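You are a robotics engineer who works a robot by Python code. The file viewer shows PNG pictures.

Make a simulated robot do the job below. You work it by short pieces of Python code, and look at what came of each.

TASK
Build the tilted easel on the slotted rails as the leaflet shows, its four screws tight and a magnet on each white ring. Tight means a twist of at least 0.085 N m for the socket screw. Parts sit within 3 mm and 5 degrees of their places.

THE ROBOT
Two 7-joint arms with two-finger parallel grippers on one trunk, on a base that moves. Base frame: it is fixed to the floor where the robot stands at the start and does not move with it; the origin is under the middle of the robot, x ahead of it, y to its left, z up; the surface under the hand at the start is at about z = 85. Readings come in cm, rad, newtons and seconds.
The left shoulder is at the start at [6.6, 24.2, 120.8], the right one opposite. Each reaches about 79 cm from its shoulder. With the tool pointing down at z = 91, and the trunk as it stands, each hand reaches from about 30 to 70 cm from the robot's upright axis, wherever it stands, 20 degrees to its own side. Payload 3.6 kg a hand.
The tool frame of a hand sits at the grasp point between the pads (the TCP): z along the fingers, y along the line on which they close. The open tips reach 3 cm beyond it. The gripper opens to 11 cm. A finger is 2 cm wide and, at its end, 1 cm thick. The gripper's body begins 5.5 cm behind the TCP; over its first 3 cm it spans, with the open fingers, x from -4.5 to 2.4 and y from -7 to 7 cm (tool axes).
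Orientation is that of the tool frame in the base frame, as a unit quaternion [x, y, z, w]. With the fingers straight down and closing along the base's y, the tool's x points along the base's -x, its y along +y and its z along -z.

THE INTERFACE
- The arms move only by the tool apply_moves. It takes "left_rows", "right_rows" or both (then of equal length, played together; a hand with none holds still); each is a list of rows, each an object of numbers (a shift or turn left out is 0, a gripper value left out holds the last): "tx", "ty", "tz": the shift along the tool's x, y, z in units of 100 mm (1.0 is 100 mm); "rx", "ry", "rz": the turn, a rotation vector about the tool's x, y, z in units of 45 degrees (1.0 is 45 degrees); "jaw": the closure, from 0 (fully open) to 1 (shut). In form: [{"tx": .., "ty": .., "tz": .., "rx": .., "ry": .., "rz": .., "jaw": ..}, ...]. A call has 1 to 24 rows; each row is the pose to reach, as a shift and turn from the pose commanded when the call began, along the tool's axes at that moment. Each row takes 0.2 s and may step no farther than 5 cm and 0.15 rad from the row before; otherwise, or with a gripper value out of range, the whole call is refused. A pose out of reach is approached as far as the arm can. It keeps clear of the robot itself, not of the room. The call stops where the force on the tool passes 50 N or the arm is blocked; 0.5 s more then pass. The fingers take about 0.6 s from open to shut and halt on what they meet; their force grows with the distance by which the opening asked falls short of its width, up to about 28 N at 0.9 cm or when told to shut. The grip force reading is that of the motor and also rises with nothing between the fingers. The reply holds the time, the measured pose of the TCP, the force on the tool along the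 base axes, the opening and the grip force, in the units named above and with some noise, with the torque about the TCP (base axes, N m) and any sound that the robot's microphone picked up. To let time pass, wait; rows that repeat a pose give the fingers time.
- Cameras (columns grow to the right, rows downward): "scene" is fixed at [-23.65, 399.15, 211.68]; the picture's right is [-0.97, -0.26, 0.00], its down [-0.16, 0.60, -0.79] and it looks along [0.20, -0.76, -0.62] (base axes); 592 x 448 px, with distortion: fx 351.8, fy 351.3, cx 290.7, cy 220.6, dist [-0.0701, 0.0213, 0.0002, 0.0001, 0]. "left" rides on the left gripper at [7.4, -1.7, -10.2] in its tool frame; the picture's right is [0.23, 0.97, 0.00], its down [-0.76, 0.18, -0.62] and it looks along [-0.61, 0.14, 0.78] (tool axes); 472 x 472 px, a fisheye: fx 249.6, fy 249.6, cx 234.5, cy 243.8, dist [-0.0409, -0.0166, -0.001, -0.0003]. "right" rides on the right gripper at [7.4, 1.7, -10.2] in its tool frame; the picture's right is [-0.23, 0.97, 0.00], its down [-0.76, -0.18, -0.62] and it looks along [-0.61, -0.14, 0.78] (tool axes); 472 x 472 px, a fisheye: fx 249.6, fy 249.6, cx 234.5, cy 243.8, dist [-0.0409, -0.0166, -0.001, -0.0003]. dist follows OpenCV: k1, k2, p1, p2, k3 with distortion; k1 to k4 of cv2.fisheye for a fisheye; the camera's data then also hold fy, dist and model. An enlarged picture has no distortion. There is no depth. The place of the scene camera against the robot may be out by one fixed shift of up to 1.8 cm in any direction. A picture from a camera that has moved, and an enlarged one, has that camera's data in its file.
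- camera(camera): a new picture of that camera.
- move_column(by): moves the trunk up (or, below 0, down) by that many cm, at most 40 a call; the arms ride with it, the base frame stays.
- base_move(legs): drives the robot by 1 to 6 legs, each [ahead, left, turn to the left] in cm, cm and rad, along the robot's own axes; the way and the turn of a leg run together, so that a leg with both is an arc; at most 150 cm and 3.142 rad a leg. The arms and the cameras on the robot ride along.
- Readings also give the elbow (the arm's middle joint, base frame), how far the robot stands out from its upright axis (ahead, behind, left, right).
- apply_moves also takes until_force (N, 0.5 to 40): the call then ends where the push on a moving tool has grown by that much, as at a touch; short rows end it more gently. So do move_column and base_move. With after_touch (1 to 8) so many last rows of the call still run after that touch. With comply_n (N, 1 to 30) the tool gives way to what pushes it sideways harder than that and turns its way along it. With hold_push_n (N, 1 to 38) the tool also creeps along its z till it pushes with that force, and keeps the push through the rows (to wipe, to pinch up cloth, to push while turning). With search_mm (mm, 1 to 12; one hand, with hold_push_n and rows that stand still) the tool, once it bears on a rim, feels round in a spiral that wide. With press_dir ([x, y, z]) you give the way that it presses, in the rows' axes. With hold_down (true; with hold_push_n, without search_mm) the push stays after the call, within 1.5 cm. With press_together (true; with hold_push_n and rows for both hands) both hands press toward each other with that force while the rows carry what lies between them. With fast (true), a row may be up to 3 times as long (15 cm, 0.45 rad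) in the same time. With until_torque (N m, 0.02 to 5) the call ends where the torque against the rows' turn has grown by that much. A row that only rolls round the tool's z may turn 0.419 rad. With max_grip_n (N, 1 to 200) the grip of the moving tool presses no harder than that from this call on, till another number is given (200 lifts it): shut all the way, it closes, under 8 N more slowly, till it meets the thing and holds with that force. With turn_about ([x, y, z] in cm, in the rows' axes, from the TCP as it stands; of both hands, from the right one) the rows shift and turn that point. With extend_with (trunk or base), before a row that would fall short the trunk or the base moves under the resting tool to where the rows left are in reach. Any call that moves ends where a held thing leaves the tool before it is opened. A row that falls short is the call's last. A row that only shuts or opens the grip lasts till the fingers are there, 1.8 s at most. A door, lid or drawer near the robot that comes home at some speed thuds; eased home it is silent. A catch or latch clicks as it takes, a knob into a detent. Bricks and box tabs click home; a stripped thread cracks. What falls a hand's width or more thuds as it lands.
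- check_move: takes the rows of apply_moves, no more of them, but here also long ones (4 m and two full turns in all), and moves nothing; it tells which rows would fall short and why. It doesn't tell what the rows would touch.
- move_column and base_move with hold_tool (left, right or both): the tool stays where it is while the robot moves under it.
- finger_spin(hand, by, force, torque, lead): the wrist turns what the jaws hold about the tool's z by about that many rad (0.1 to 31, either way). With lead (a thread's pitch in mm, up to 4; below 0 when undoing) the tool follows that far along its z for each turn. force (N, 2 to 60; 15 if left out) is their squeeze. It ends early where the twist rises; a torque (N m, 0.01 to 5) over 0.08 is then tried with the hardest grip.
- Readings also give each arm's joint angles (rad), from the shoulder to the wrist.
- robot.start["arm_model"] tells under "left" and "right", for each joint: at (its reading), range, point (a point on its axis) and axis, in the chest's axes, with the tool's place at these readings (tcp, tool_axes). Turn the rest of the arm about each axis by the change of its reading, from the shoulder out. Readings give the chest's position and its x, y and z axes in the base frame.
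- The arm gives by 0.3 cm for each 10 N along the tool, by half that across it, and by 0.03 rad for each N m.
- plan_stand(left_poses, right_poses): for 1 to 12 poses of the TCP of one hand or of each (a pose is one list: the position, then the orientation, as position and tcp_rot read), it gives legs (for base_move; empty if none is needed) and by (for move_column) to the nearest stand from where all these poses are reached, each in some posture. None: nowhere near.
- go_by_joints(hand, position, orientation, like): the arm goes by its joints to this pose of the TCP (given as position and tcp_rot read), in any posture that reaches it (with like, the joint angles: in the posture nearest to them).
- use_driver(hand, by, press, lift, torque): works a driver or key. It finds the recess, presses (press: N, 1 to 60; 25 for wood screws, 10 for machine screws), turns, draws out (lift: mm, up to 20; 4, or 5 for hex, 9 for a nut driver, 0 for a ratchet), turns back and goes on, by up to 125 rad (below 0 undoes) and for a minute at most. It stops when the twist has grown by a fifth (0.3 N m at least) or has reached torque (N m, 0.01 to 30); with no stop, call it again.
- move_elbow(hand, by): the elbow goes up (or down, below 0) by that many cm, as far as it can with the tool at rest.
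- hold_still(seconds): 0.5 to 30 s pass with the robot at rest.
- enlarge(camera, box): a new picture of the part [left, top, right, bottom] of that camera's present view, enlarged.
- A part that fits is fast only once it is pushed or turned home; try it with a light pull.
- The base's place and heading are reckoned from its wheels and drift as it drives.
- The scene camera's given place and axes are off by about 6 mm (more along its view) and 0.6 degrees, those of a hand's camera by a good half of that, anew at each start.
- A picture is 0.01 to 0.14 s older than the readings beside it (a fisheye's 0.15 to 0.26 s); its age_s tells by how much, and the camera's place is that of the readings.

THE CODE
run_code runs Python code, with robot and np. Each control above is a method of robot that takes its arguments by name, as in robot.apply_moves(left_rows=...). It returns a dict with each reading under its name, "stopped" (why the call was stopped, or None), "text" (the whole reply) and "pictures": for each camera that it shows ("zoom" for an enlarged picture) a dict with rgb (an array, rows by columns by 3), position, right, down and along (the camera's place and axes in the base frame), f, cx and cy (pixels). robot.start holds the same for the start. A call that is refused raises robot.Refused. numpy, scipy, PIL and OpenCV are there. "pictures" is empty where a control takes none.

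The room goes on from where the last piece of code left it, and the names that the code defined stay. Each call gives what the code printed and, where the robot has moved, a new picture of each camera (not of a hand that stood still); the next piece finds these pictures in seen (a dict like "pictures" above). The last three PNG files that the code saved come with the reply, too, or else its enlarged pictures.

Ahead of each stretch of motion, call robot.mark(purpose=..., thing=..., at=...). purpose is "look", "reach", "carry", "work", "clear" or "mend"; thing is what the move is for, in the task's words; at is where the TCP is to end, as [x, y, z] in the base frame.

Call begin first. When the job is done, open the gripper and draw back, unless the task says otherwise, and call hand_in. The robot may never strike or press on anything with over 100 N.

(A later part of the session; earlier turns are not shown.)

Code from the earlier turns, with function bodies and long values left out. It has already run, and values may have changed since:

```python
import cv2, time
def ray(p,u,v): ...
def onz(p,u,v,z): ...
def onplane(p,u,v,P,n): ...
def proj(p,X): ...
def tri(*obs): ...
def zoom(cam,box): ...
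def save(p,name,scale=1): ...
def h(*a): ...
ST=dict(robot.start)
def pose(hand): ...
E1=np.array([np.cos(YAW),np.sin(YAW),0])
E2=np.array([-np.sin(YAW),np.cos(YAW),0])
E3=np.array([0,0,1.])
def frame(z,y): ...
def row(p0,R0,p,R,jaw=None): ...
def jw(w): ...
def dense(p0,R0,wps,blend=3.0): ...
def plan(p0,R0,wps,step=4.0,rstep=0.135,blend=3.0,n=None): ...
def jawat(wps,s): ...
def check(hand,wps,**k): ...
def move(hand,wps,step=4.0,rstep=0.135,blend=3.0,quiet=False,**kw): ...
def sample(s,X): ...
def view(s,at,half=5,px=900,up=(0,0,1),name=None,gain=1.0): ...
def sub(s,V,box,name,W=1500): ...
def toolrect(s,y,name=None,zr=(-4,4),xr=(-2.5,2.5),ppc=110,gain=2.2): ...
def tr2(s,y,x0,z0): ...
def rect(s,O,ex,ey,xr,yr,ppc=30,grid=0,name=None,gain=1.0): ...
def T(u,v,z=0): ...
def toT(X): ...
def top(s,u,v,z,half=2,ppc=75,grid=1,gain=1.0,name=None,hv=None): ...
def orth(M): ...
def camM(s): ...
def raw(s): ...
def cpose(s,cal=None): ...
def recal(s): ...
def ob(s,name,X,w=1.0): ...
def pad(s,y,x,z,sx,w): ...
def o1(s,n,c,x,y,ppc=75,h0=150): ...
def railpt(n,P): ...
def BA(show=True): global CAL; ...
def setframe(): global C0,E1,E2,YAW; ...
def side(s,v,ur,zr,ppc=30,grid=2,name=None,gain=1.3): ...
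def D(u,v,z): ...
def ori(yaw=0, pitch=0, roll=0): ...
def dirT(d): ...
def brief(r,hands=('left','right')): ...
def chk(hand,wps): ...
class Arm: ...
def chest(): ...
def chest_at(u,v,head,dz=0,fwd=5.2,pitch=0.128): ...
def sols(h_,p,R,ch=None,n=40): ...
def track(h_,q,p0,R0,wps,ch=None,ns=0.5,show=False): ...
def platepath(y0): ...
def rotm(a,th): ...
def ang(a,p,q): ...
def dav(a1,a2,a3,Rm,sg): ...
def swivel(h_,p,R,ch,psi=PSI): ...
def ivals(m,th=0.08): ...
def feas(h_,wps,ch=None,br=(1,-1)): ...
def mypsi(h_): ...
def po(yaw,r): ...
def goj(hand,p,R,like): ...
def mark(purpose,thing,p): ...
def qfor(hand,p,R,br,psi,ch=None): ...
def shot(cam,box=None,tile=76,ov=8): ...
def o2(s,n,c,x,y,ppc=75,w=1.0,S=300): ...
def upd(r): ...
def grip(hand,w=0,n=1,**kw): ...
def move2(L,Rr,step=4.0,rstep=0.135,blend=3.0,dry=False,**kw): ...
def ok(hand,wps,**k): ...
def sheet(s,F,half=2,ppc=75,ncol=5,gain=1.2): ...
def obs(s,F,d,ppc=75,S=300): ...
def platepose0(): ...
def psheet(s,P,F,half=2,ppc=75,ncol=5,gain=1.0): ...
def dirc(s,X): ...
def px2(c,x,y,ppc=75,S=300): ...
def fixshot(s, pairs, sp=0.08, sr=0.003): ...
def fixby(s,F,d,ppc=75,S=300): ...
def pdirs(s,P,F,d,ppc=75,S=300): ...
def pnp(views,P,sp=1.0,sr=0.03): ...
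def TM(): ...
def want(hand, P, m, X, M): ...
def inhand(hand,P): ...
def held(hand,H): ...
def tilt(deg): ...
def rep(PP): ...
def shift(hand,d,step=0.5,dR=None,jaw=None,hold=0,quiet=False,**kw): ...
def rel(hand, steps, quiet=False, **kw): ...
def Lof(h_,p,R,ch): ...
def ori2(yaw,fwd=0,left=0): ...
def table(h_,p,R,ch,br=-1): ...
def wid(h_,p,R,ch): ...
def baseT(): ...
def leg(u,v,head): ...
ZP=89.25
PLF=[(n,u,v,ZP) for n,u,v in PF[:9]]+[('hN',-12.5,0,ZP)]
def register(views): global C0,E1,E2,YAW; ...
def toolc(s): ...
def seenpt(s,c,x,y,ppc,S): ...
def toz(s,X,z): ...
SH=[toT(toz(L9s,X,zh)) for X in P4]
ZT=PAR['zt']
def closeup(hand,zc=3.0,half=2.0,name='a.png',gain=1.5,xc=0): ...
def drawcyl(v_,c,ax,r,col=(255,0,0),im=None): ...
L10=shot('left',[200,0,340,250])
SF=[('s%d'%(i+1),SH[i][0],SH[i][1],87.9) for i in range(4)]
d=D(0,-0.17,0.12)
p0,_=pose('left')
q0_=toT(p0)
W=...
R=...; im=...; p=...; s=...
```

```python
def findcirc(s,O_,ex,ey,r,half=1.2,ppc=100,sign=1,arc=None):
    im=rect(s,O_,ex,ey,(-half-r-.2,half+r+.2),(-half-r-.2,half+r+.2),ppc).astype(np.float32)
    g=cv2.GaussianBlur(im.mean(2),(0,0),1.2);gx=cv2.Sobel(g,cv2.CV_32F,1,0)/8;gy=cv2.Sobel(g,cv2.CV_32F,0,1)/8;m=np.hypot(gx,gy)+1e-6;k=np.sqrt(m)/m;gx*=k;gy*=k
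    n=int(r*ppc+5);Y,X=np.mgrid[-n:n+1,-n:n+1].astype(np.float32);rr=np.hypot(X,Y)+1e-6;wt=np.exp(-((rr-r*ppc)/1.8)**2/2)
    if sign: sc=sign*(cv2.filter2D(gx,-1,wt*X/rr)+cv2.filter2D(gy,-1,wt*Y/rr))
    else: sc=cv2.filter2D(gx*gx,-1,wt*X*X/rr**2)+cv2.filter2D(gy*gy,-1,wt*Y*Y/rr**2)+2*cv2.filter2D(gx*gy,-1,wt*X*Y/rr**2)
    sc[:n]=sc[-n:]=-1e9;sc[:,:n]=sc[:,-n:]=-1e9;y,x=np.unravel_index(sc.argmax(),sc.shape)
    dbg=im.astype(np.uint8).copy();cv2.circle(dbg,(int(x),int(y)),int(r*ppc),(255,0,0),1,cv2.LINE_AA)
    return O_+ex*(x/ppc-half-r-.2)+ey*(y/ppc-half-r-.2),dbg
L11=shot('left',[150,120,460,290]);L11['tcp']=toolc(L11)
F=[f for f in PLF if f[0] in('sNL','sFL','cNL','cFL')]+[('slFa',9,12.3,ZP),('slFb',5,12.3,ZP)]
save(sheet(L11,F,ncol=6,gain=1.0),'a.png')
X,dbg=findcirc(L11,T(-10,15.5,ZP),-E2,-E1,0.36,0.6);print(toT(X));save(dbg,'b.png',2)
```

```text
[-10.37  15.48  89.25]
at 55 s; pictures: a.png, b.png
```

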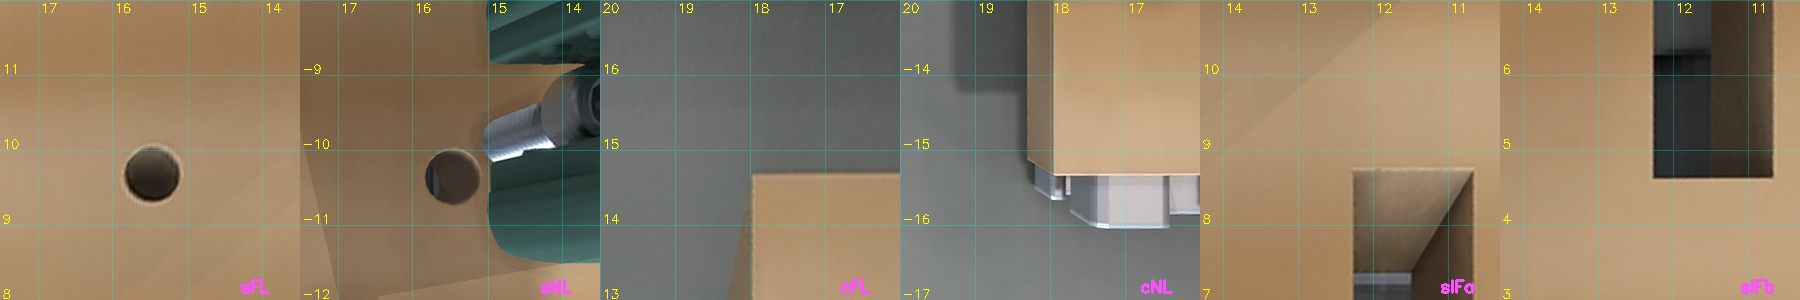

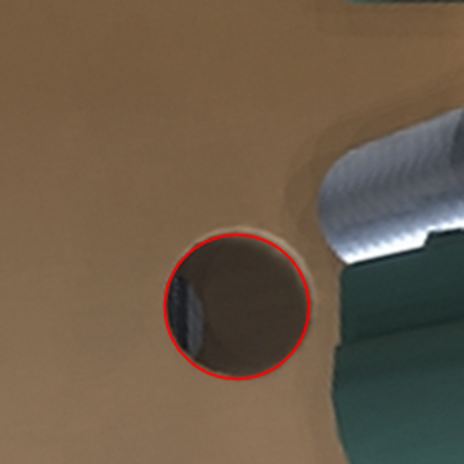

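```python
def holeview(hand,c,z=ZP,r=0.36,L=1.7,zc=4.2,name='a.png',half=0.6):
    s=closeup(hand,zc,2.4,name=None);p,R=s['tcp'];X,dbg=findcirc(s,T(c[0],c[1],z),-E2,-E1,r,half)
    im=drawcyl(s['v'],p+R.apply([0,0,ZT-0.55]),E3,0.5);im=drawcyl(s['v'],p+R.apply([0,0,ZT+0.05+L]),E3,0.27,(0,255,0),im);im=drawcyl(s['v'],X,E3,r,(0,255,255),im);save(im,name)
    ax=R.apply([0,0,1]);tip=p+ax*(ZT+0.05+L);print('tool',toT(p),'axis',dirT(ax),'hole',toT(X),'tip->hole',dirT(X-tip));return s,X-tip
d=D(-0.27,-0.19,-1.2)
r=rel('left',[(d*[0.6,0.6,0.3],),(d*[1,1,0.7],),(d,)])
s,e=holeview('left',(-10.3,15.5))
```

```text
left T [-10.114  15.489  94.18 ] z [-0.001 -0.004 -1.   ] y [ 1.     0.008 -0.001] F [-0.2 -0.7  0. ] M [-0.01 -0.01  0.  ] w 0.92 g 27.9
   elbow [-22.3  41.  119.3] q [0.838, 1.241, -1.26, 2.323, 1.587, -1.686, 0.175]
t 56.2 stopped: None chest [22.4, 6.83, 128.1] base [20.04, 8.15, -0.515]
  | left joints allow a turn about the tool's z of: [3.142, -2.793]
tool [-10.186  15.582  94.238] axis [-0.002 -0.002 -1.   ] hole [-10.25  15.63  89.25] tip->hole [-0.056  0.055 -0.402]
at 56 s; pictures: scene, left, a.png
```

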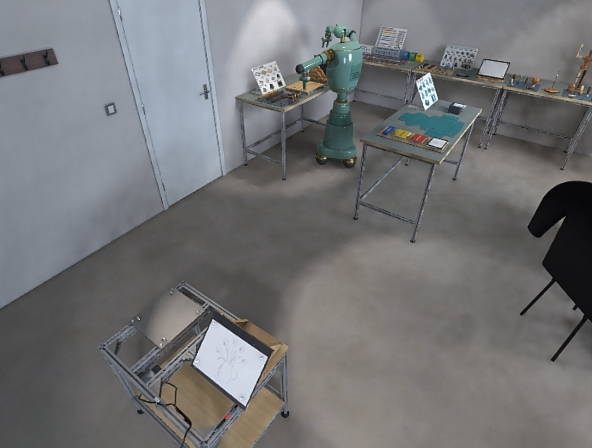

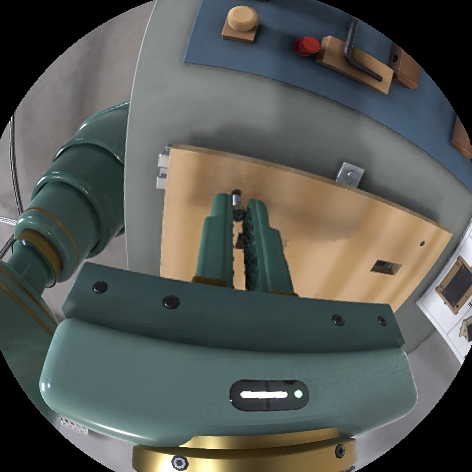

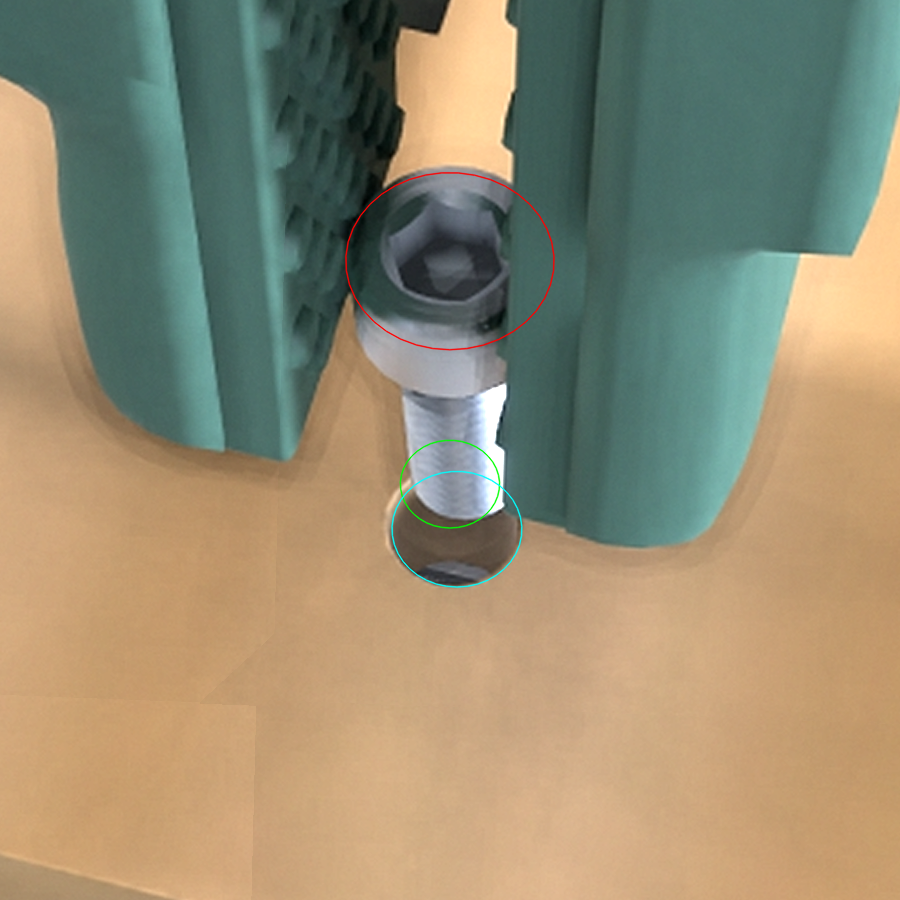

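```python
z0=pose('left')[0][2]
r=rel('left',[(D(0,0.08,-z),) for z in np.arange(0.2,2.35,0.2)],until_force=4)
print('went',z0-pose('left')[0][2])
s=closeup('left',3.4,2.0)
```

```text
left T [-10.248  15.534  92.59 ] z [-0.001 -0.004 -1.   ] y [ 1.     0.008 -0.001] F [ 0.2 -0.2  1.4] M [0.06 0.02 0.  ] w 0.88 g 28.1
   elbow [-22.2  40.8 118.6] q [0.803, 1.223, -1.272, 2.288, 1.527, -1.646, 0.152]
t 58.8 stopped: stopped in row 10 (left hand): the force on the tool changed by as much as was asked; the commanded pose now lies on the row's line, as far along as the tool got chest [22.39, 6.84, 128.1] base [20.04, 8.15, -0.515]
  | left joints allow a turn about the tool's z of: [3.142, -2.793]
  | stopped in row 10 (left hand): the force on the tool changed by as much as was asked; the commanded pose now lies on the row's line, as far along as the tool got
went 1.5900000000000034
at 59 s; pictures: scene, left, a.png
```

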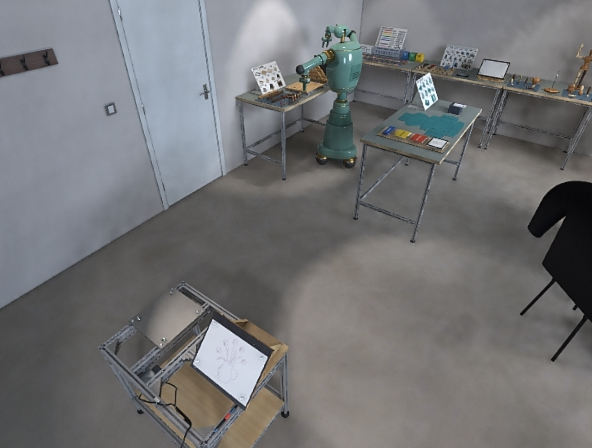

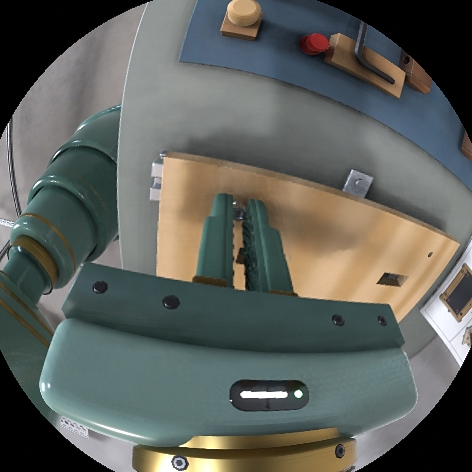

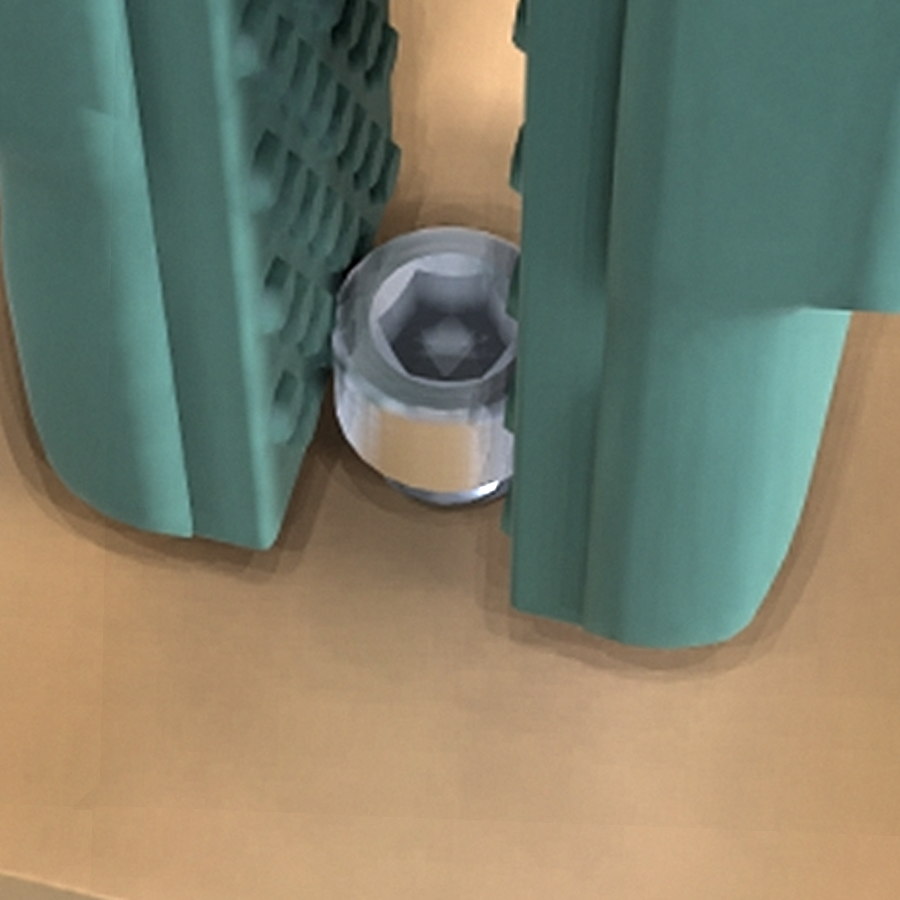

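```python
mark('work','screw',pose('left')[0]-0.45*E3)
r=upd(robot.finger_spin(hand='left',by=18.8,force=15,lead=1.0));brief(r,('left',))
s=closeup('left',3.2,2.0);print(toT(s['tcp'][0]))
```

```text
left T [-10.208  15.485  92.23 ] z [-0.002  0.004 -1.   ] y [ 1.     0.031 -0.002] F [0.2 0.2 0. ] M [-0.01  0.02  0.  ] w 1.69 g 0.0
   elbow [-23.   40.9 117.2] q [0.674, 1.201, -1.133, 2.283, 1.525, -1.703, 0.176]
t 119.8 stopped: None chest [22.4, 6.83, 128.1] base [20.04, 8.15, -0.515]
  | fingers rolled: 18.797
  | strokes: 8
[-10.232  15.491  92.283]
at 120 s; pictures: scene, left, a.png
```

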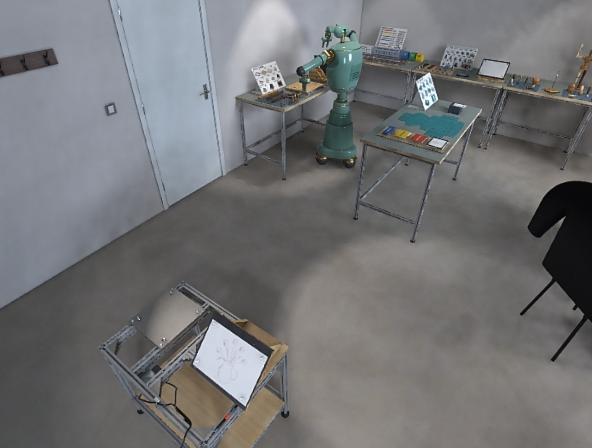

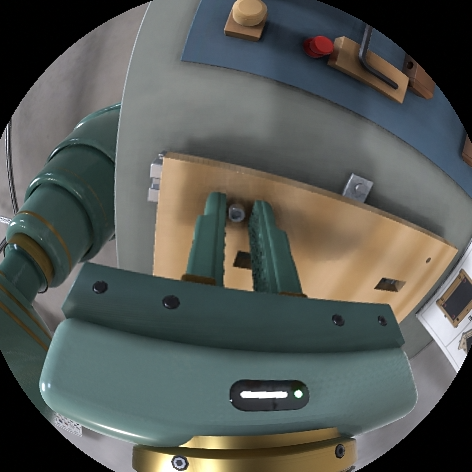

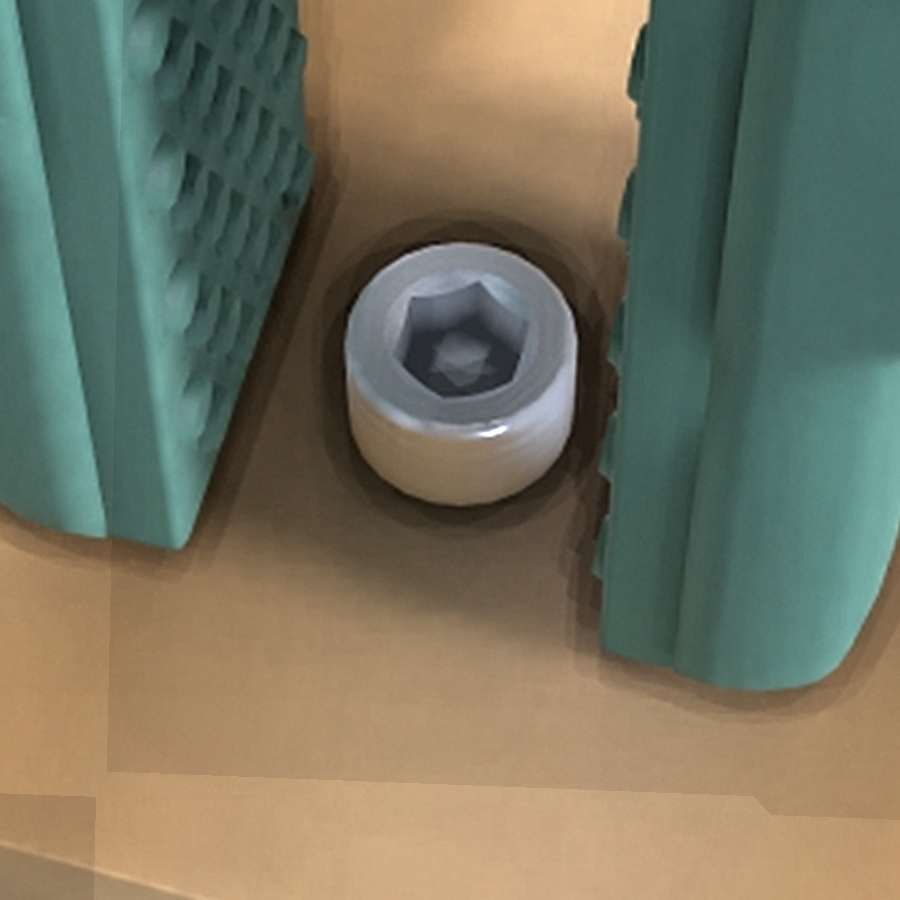

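```python
r=rel('left',[(D(-0.04,0,0.12),)],quiet=True)
r=upd(robot.finger_spin(hand='left',by=19,force=15,torque=0.13,lead=1.0));brief(r,('left',))
s=closeup('left',3.2,2.0);print(toT(s['tcp'][0]));print(r['text'])
```

```text
left T [-10.109  15.448  92.17 ] z [-0.009 -0.005 -1.   ] y [-0.934 -0.357  0.01 ] F [-0.3 -0.6 -0.1] M [-0.02  0.    0.  ] w 1.56 g 0.0
   elbow [-22.4  40.8 117.3] q [0.702, 1.201, -1.161, 2.276, 1.534, -1.686, -2.637]
t 179.7 stopped: None chest [22.41, 6.83, 128.1] base [20.04, 8.15, -0.515]
  | fingers rolled: 18.5
  | strokes: 7
[-10.094  15.318  92.24 ]
time_s: 179.7
left_position: [60.1, 19.02, 92.17]
left_tcp_rot: [0.708, -0.706, -0.003, 0.004]
left_wrist_force: [-0.5, -0.4, -0.1]
left_mean force: [-0.13, -0.19, 0.35]
left_torque: [-0.02, 0.01, 0.0]
left_grip_width: 1.56
left_grasp_force: 0.0
left_joint angles: [0.702, 1.201, -1.161, 2.276, 1.534, -1.686, -2.637]
left_elbow: [57.61, 47.06, 117.34]
right_position: [49.0, -34.19, 127.08]
right_tcp_rot: [0.882, -0.418, 0.195, 0.092]
right_wrist_force: [-0.1, -0.9, -0.1]
right_mean force: [0.12, 0.1, 0.07]
right_torque: [0.0, 0.0, 0.01]
right_grip_width: 4.0
right_grasp_force: 0.3
right_joint angles: [2.07, 0.826, -1.536, 1.981, 2.299, -2.178, -0.885]
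right_elbow: [20.79, -43.82, 137.58]
trunk travel left (down, up): [-39.4, 36.9]
robot x, y, heading: [20.04, 8.15, -0.515]
stands out: [49.6, 32.6, 59.2, 51.4]
chest position: [22.41, 6.83, 128.1]
chest axes: [[0.8706, -0.486, -0.0768], [0.4875, 0.8731, -0.0001], [0.0671, -0.0374, 0.997]]
fingers rolled: 18.5
strokes: 7
at 180 s; pictures: scene, left, a.png
```

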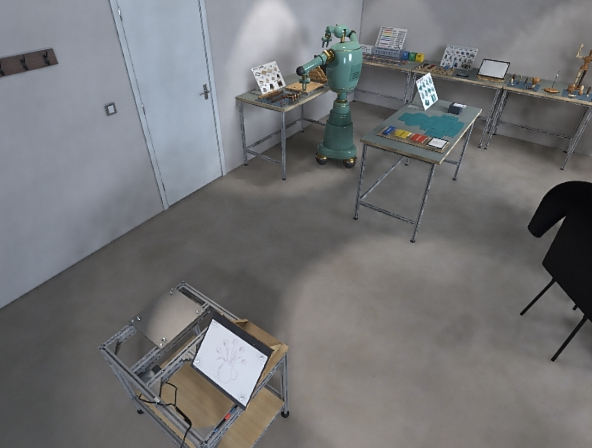

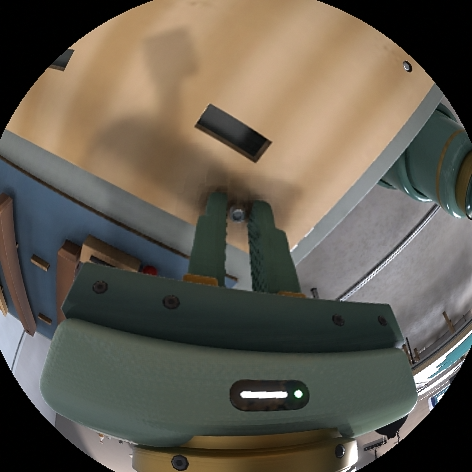

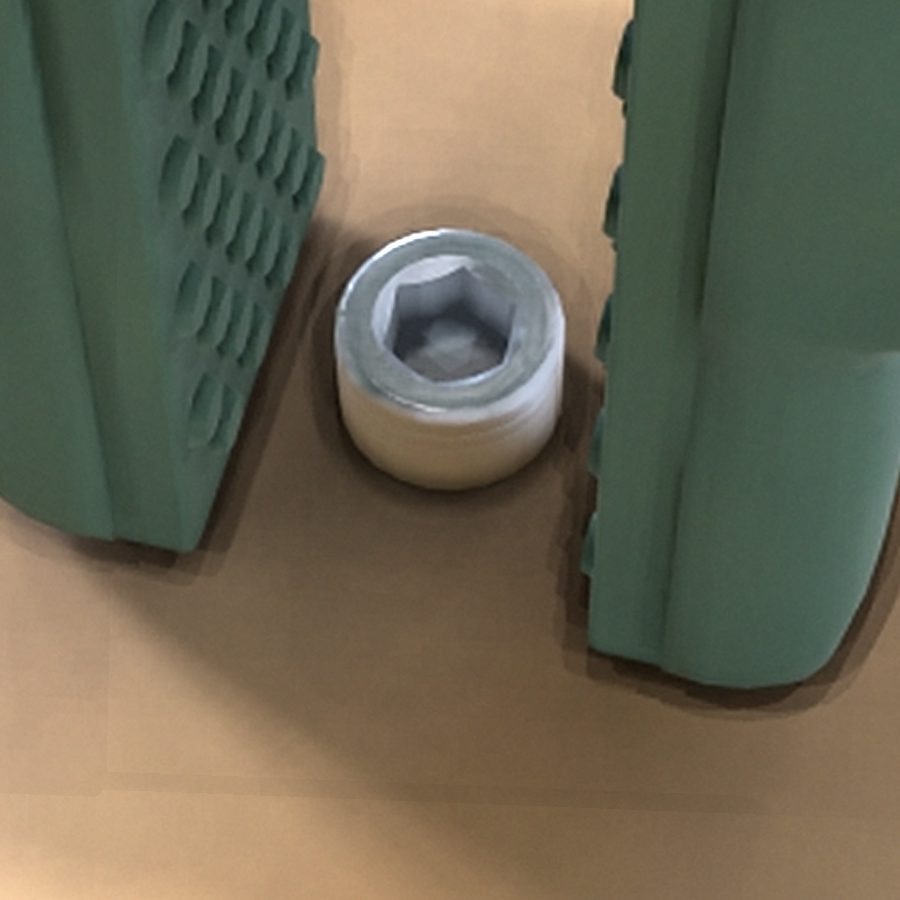

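```python
L12=shot('left',[150,30,440,260]);L12['tcp']=toolc(L12)
F=[('sla',-9,12.3,ZP),('slb',-9,10.7,ZP),('slc',-5,12.3,ZP),('sld',-5,10.7,ZP),('hN',-12.5,0,ZP),('head',-10,15.5,ZP+0.6)]
save(sheet(L12,F,1,150,6,1.2),'a.png')
```

```text
at 180 s; pictures: a.png
```

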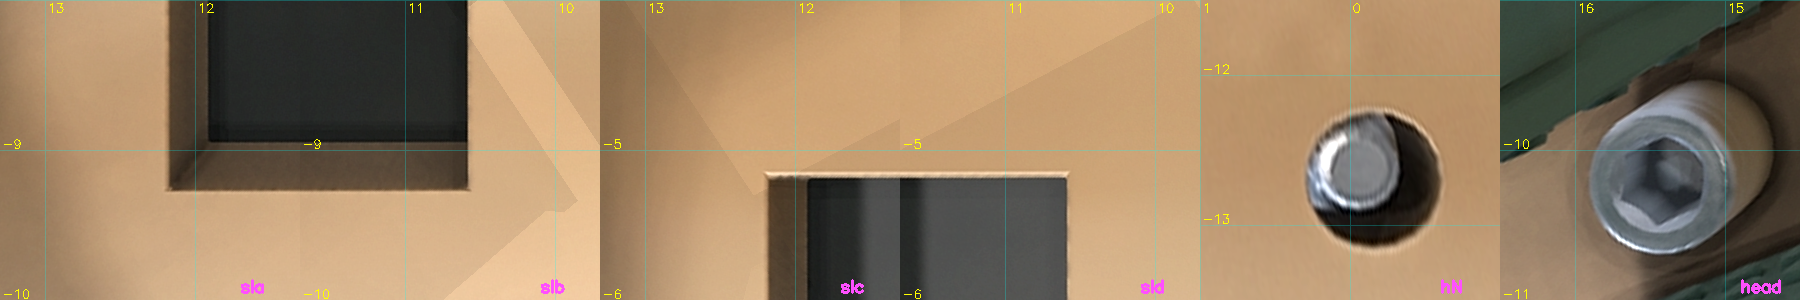

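```python
mark('work','screw',pose('left')[0])
r=upd(robot.apply_moves(left_rows=[{'jaw':1.0}],max_grip_n=200));brief(r,('left',))
r=upd(robot.apply_moves(left_rows=[{'rz':a/(np.pi/4)} for a in(0.04,0.08,0.12,0.16,0.2,0.2,0.2)]));brief(r,('left',))
s=closeup('left',3.2,2.0)
```

```text
left T [-10.263  15.517  92.32 ] z [-0.011 -0.006 -1.   ] y [-0.934 -0.357  0.013] F [-0.2  0.5  0.5] M [-0.04  0.01 -0.02] w 0.82 g 28.5
   elbow [-22.5  41.  117.6] q [0.7, 1.204, -1.161, 2.278, 1.536, -1.684, -2.639]
t 180.3 stopped: None chest [22.39, 6.83, 128.1] base [20.04, 8.15, -0.515]
  | left joints allow a turn about the tool's z of: [0.349, -5.585]
left T [-10.281  15.479  92.32 ] z [-0.003 -0.01  -1.   ] y [-0.986 -0.169  0.005] F [-2.2 -0.1  0.2] M [-0.03  0.03  0.02] w 0.85 g 28.2
   elbow [-22.6  40.9 117.5] q [0.7, 1.206, -1.162, 2.279, 1.529, -1.681, -2.836]
t 181.8 stopped: None chest [22.38, 6.83, 128.1] base [20.04, 8.15, -0.515]
  | left joints allow a turn about the tool's z of: [0.175, -5.76]
at 182 s; pictures: scene, left, a.png
```

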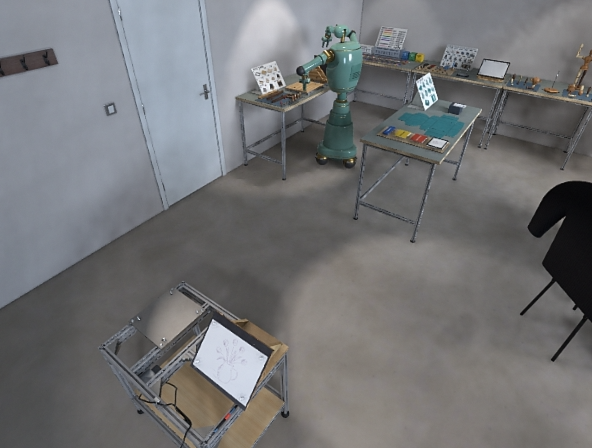

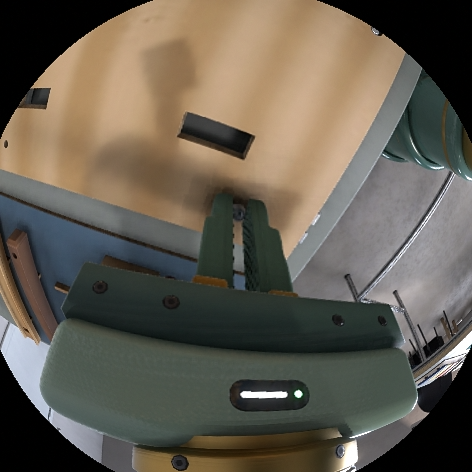

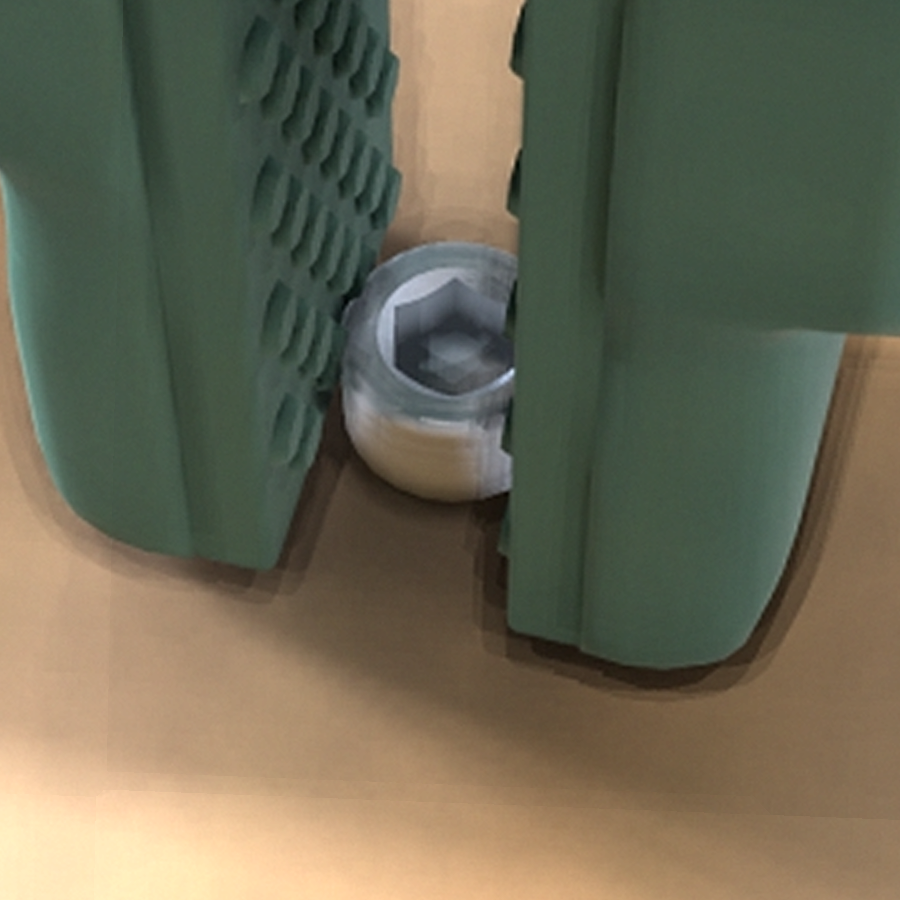

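```python
def rollrows(a,step=0.4,jaw=None,tz=0):
    n=int(np.ceil(abs(a)/step));return [dict(rz=float(a*i/n/(np.pi/4)),tz=float(tz*i/n/10),**({} if jaw is None else {'jaw':jaw})) for i in range(1,n+1)]
r=upd(robot.apply_moves(left_rows=[{'jaw':jw(1.8)}]+rollrows(-2.8)))
r=upd(robot.apply_moves(left_rows=[{'jaw':1.0}]));brief(r,('left',))
sa=closeup('left',2.8,1.2,None)
r=upd(robot.apply_moves(left_rows=rollrows(2.62,0.2),until_torque=0.07));brief(r,('left',))
sb=closeup('left',2.8,1.2,None);save(np.hstack([sa['v']['rgb'],sb['v']['rgb']]),'a.png')
```

```text
left T [-10.244  15.439  92.18 ] z [-0.005 -0.006 -1.   ] y [ 0.985 -0.172 -0.004] F [-2.3  1.   1.3] M [-0.05 -0.02 -0.03] w 0.88 g 28.2
   elbow [-22.5  40.6 117.3] q [0.675, 1.203, -1.134, 2.281, 1.531, -1.693, -0.035]
t 184.7 stopped: None chest [22.39, 6.82, 128.1] base [20.04, 8.15, -0.515]
  | left joints allow a turn about the tool's z of: [2.967, -2.967]
left T [-10.31   15.414  92.27 ] z [-0.014 -0.011 -1.   ] y [ 0.801 -0.598 -0.005] F [-2.   0.2  1. ] M [ 0.01  0.08 -0.02] w 0.82 g 28.0
   elbow [-23.   40.7 117.3] q [0.681, 1.204, -1.136, 2.274, 1.545, -1.688, -0.515]
t 186.1 stopped: stopped in row 3 (left hand): the torque grew by the amount asked; the commanded pose is now the measured one chest [22.39, 6.84, 128.1] base [20.04, 8.15, -0.515]
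  | left joints allow a turn about the tool's z of: [2.443, -3.491]
  | stopped in row 3 (left hand): the torque grew by the amount asked; the commanded pose is now the measured one
at 186 s; pictures: scene, left, a.png
```

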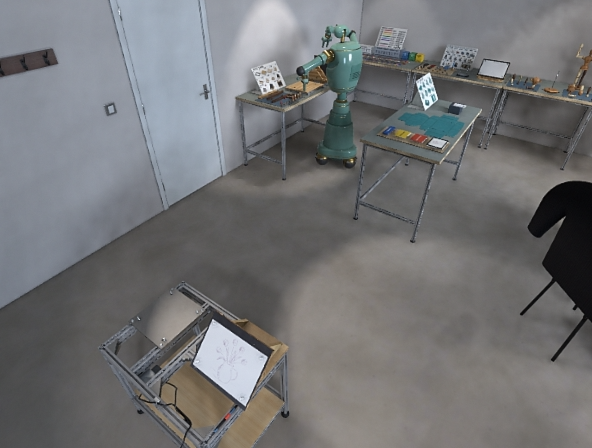

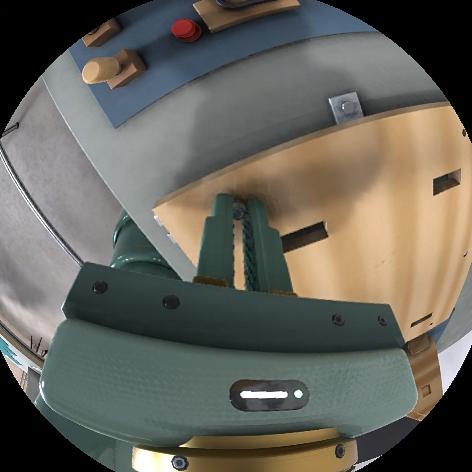

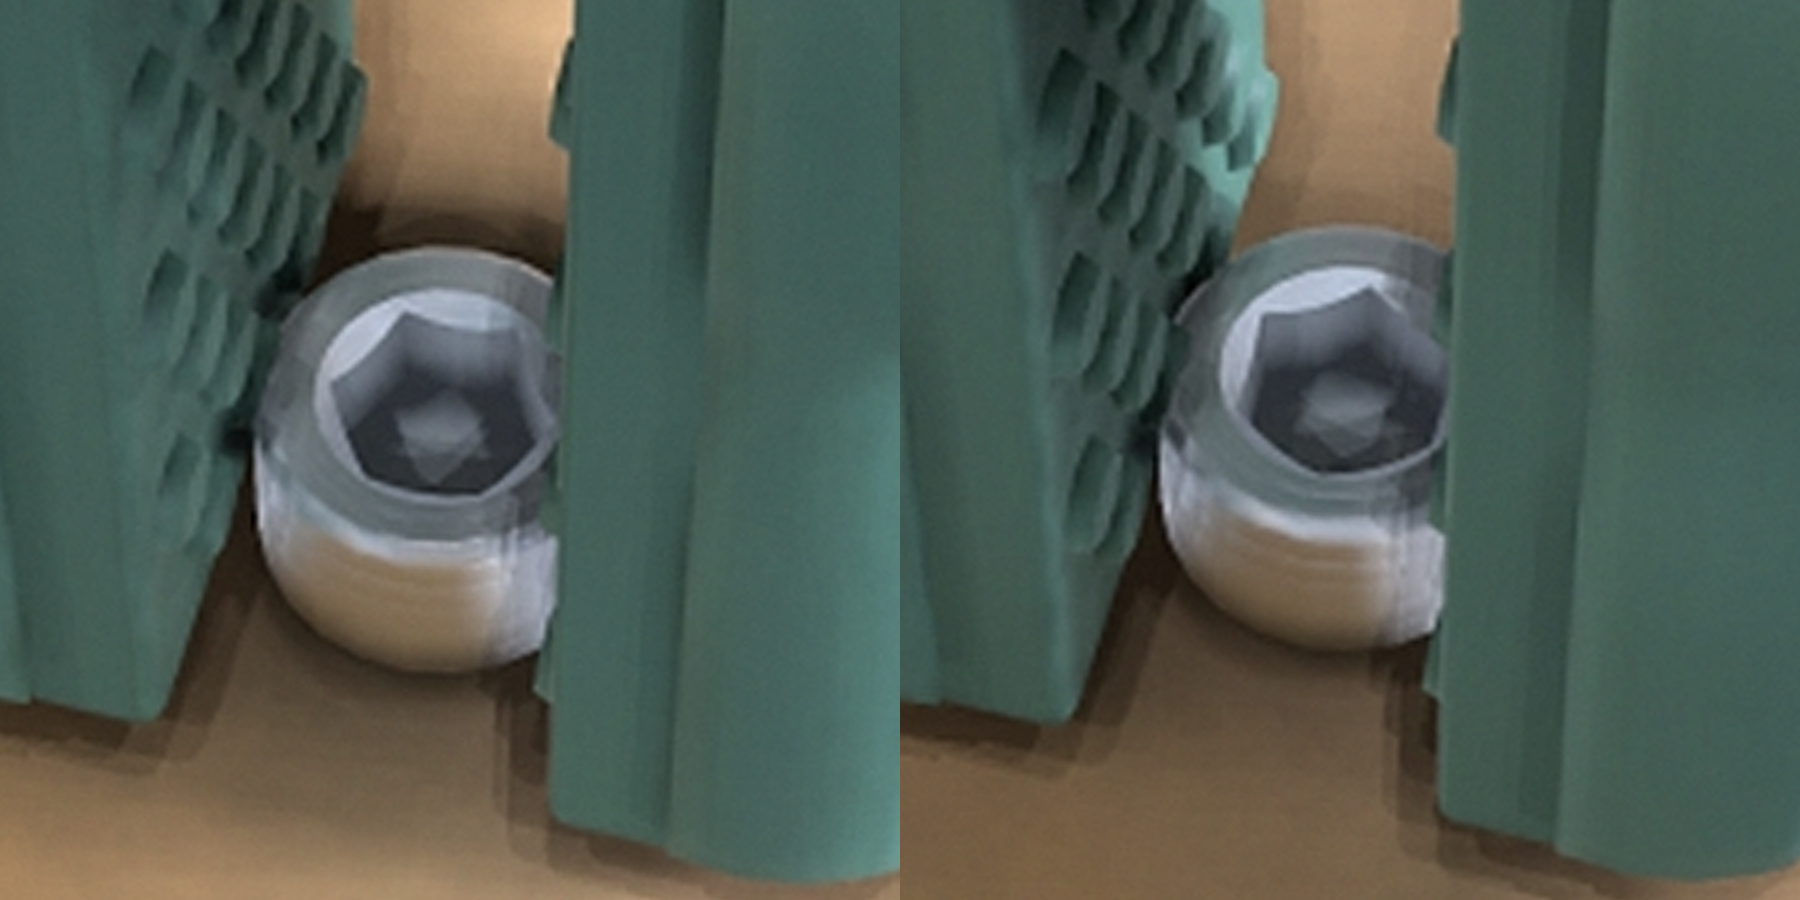

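```python
r=upd(robot.apply_moves(left_rows=rollrows(1.0,0.125),until_torque=0.12));brief(r,('left',))
sc=closeup('left',2.8,1.2,None);save(np.hstack([sb['v']['rgb'],sc['v']['rgb']]),'a.png')
```

```text
left T [-10.304  15.427  92.25 ] z [-0.013 -0.008 -1.   ] y [-0.071 -0.997  0.009] F [-1.1  1.3  1.8] M [-0.02  0.02  0.04] w 0.82 g 28.1
   elbow [-22.8  40.7 117.7] q [0.686, 1.206, -1.143, 2.272, 1.543, -1.682, -1.517]
t 188.9 stopped: None chest [22.39, 6.82, 128.1] base [20.04, 8.15, -0.515]
  | left joints allow a turn about the tool's z of: [1.396, -4.538]
at 189 s; pictures: scene, left, a.png
```

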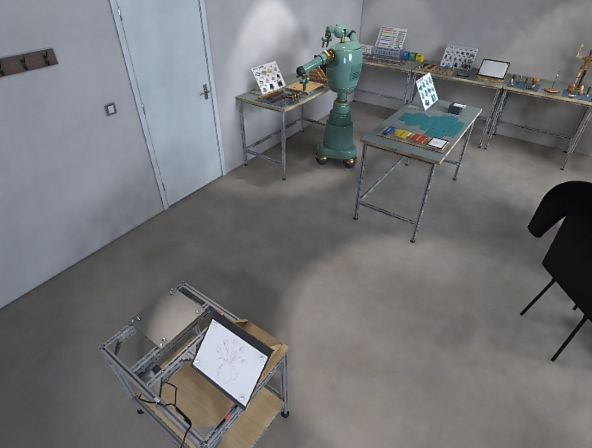

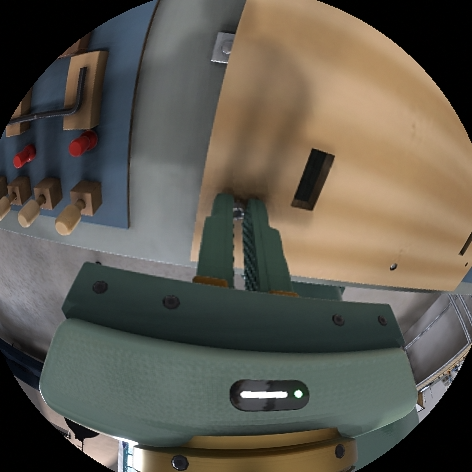

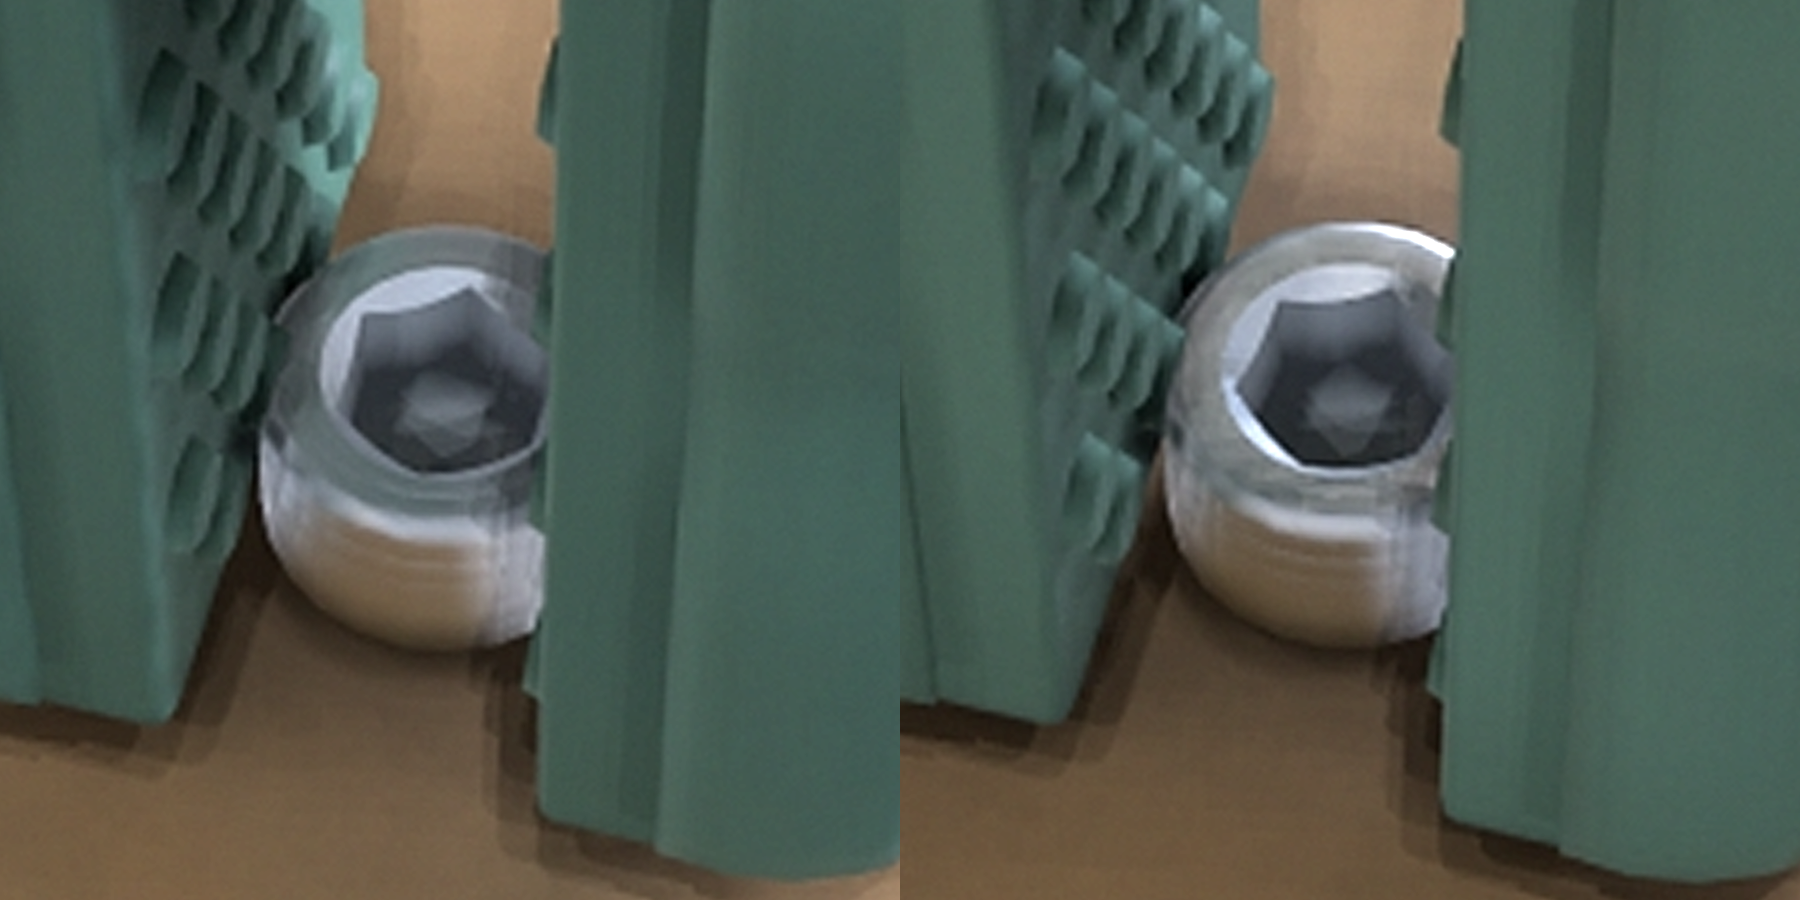

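```python
ZH=87.98
def headview(c,z,name='a.png',hand='left',half=0.6,want=0.5):
    s=closeup(hand,2.8,2.0,name=None);p,R=s['tcp'];X,dbg=findcirc(s,T(c[0],c[1],z),-E2,-E1,0.325,half,sign=0)
    im=drawcyl(s['v'],X,E3,0.325,(0,255,255));im=drawcyl(s['v'],X,E3,0.48,(0,255,255),im);im=drawcyl(s['v'],p+R.apply([0,0,ZT-want]),E3,0.48,(255,0,0),im);save(im,name)
    e=X-(p+R.apply([0,0,ZT-want]));print('tool',toT(p),'head',toT(X),'err',dirT(e));return s,e
def toscrew(i,yawpath=()):
    p0,R0=pose('left');q=toT(p0);u,v=SH[i][:2]
    mark('clear','screw',T(q[0],q[1],97));grip('left',2.4)
    W=[(T(q[0],q[1],95.5),R0)]+list(yawpath)+[(T(-10,min(v-6,42),98.5),ori(-90)),(T(u,v-0.5,96),ori(-90)),(T(u,v,93),ori(-90)),(T(u,v,90.42),ori(-90))]
    if ok('left',W,blend=1.5):
        mark('reach','screw',W[-1][0]);move('left',W,blend=1.5);return headview((u,v),ZH)
s,e=toscrew(1,[(T(-9,26,98.5),ori(-130))])
```

```text
left T [-10.26   15.423  92.22 ] z [-0.013 -0.008 -1.   ] y [-0.071 -0.997  0.009] F [ 0.3 -0.2  0.3] M [ 0.01 -0.01 -0.01] w 2.42 g 0.1
   elbow [-23.1  40.9 117.4] q [0.686, 1.204, -1.143, 2.271, 1.543, -1.684, -1.517]
t 189.4 stopped: None chest [22.4, 6.83, 128.1] base [20.04, 8.15, -0.515]
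  | left joints allow a turn about the tool's z of: [1.396, -4.538]
18 every row is in reach
left T [-12.828  50.379  90.38 ] z [-0.    -0.007 -1.   ] y [ 1.     0.002 -0.   ] F [-0.1 -0.3  0. ] M [-0.01  0.04 -0.01] w 2.42 g 0.1
   elbow [-32.2  45.4 130.3] q [0.686, 1.738, -1.466, 1.56, 2.023, -0.857, -1.475]
t 193.5 stopped: None chest [22.28, 6.83, 128.41] base [20.04, 8.15, -0.515]
  | left joints allow a turn about the tool's z of: [1.571, -4.538]
tool [-12.684  50.394  90.298] head [-12.938  51.133  87.98 ] err [-0.26   0.753  0.018]
at 193 s; pictures: scene, left, a.png
```

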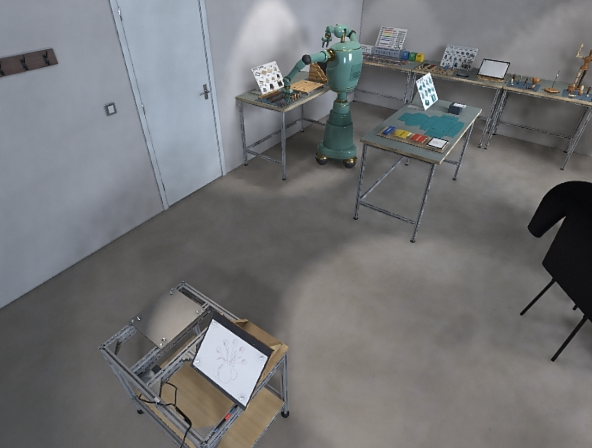

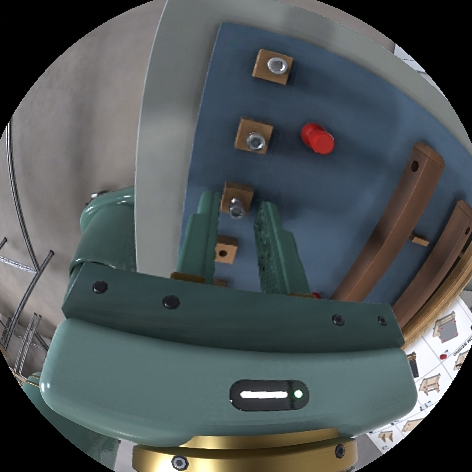

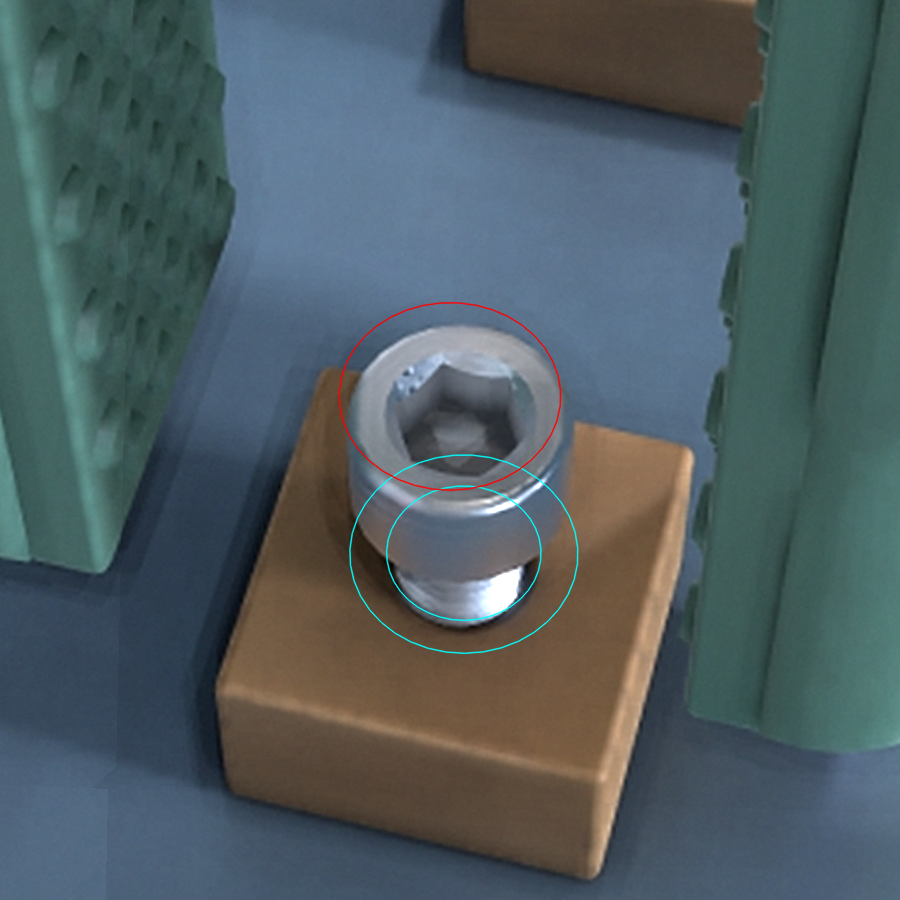

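```python
def errpx(s,x,y,z,zt):
    p,R=s['tcp'];X=onz(s['v'],x,y,z);e=X-(p+R.apply([0,0,zt]));print('at',toT(X),'err',dirT(e));return e
def takescrew(e,hole,off=(-0.25,0)):
    d=e*[1,1,0];rel('left',[(d,None,jw(1.7)),(d,None,1.0),(d,None,1.0)])
    if not 0.75<ST['left_grip_width']<1.05: print('no grip');return
    q=toT(pose('left')[0]);u,v=hole[0]+off[0],hole[1]+off[1];dirn=np.array([u+9,v-36]);dirn/=np.linalg.norm(dirn)
    W=[(T(q[0],q[1],94.5),ori(-90)),(T(-11,q[1]-4,98),ori(-90)),(T(-9,36,98.5),ori(-90)),(T(u-dirn[0],v-dirn[1],97),ori(-90)),(T(u,v,94.5),ori(-90))]
    if ok('left',W,step=3.5,blend=1.5):
        mark('carry','screw',T(u,v,92.6));move('left',W,step=3.5,blend=1.5);return holeview('left',(u,v),L=1.65)
e=errpx(s,459,417,ZH,ZT-0.5)
s,e=takescrew(e,(10,-15.5),(-0.1,0))
```

```text
at [-12.75   50.491  87.98 ] err [-0.072  0.112  0.018]
left T [-12.793  50.456  90.48 ] z [ 0.003 -0.007 -1.   ] y [1.    0.007 0.003] F [ 0.3 -0.2 -0.7] M [0.03 0.04 0.02] w 0.86 g 28.1
   elbow [-32.2  45.4 130.3] q [0.686, 1.74, -1.464, 1.557, 2.026, -0.857, -1.47]
t 194.3 stopped: None chest [22.31, 6.83, 128.41] base [20.04, 8.15, -0.515]
  | left joints allow a turn about the tool's z of: [1.571, -4.538]
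23 every row is in reach
left T [  9.596 -15.542  93.95 ] z [ 0.003  0.008 -1.   ] y [ 1.    -0.001  0.003] F [0.5 0.3 0.5] M [-0.   -0.02 -0.01] w 0.86 g 27.9
   elbow [ -8.1   7.3 114.9] q [1.18, 0.0, -1.208, 0.948, 1.597, -1.908, 0.051]
t 199.3 stopped: None chest [22.42, 6.71, 128.08] base [20.04, 8.15, -0.515]
  | left joints allow a turn about the tool's z of: [2.967, -2.967]
tool [  9.564 -15.428  93.953] axis [ 0.002  0.008 -1.   ] hole [  9.9  -15.3   89.25] tip->hole [ 0.326  0.091 -0.167]
at 199 s; pictures: scene, left, a.png
```

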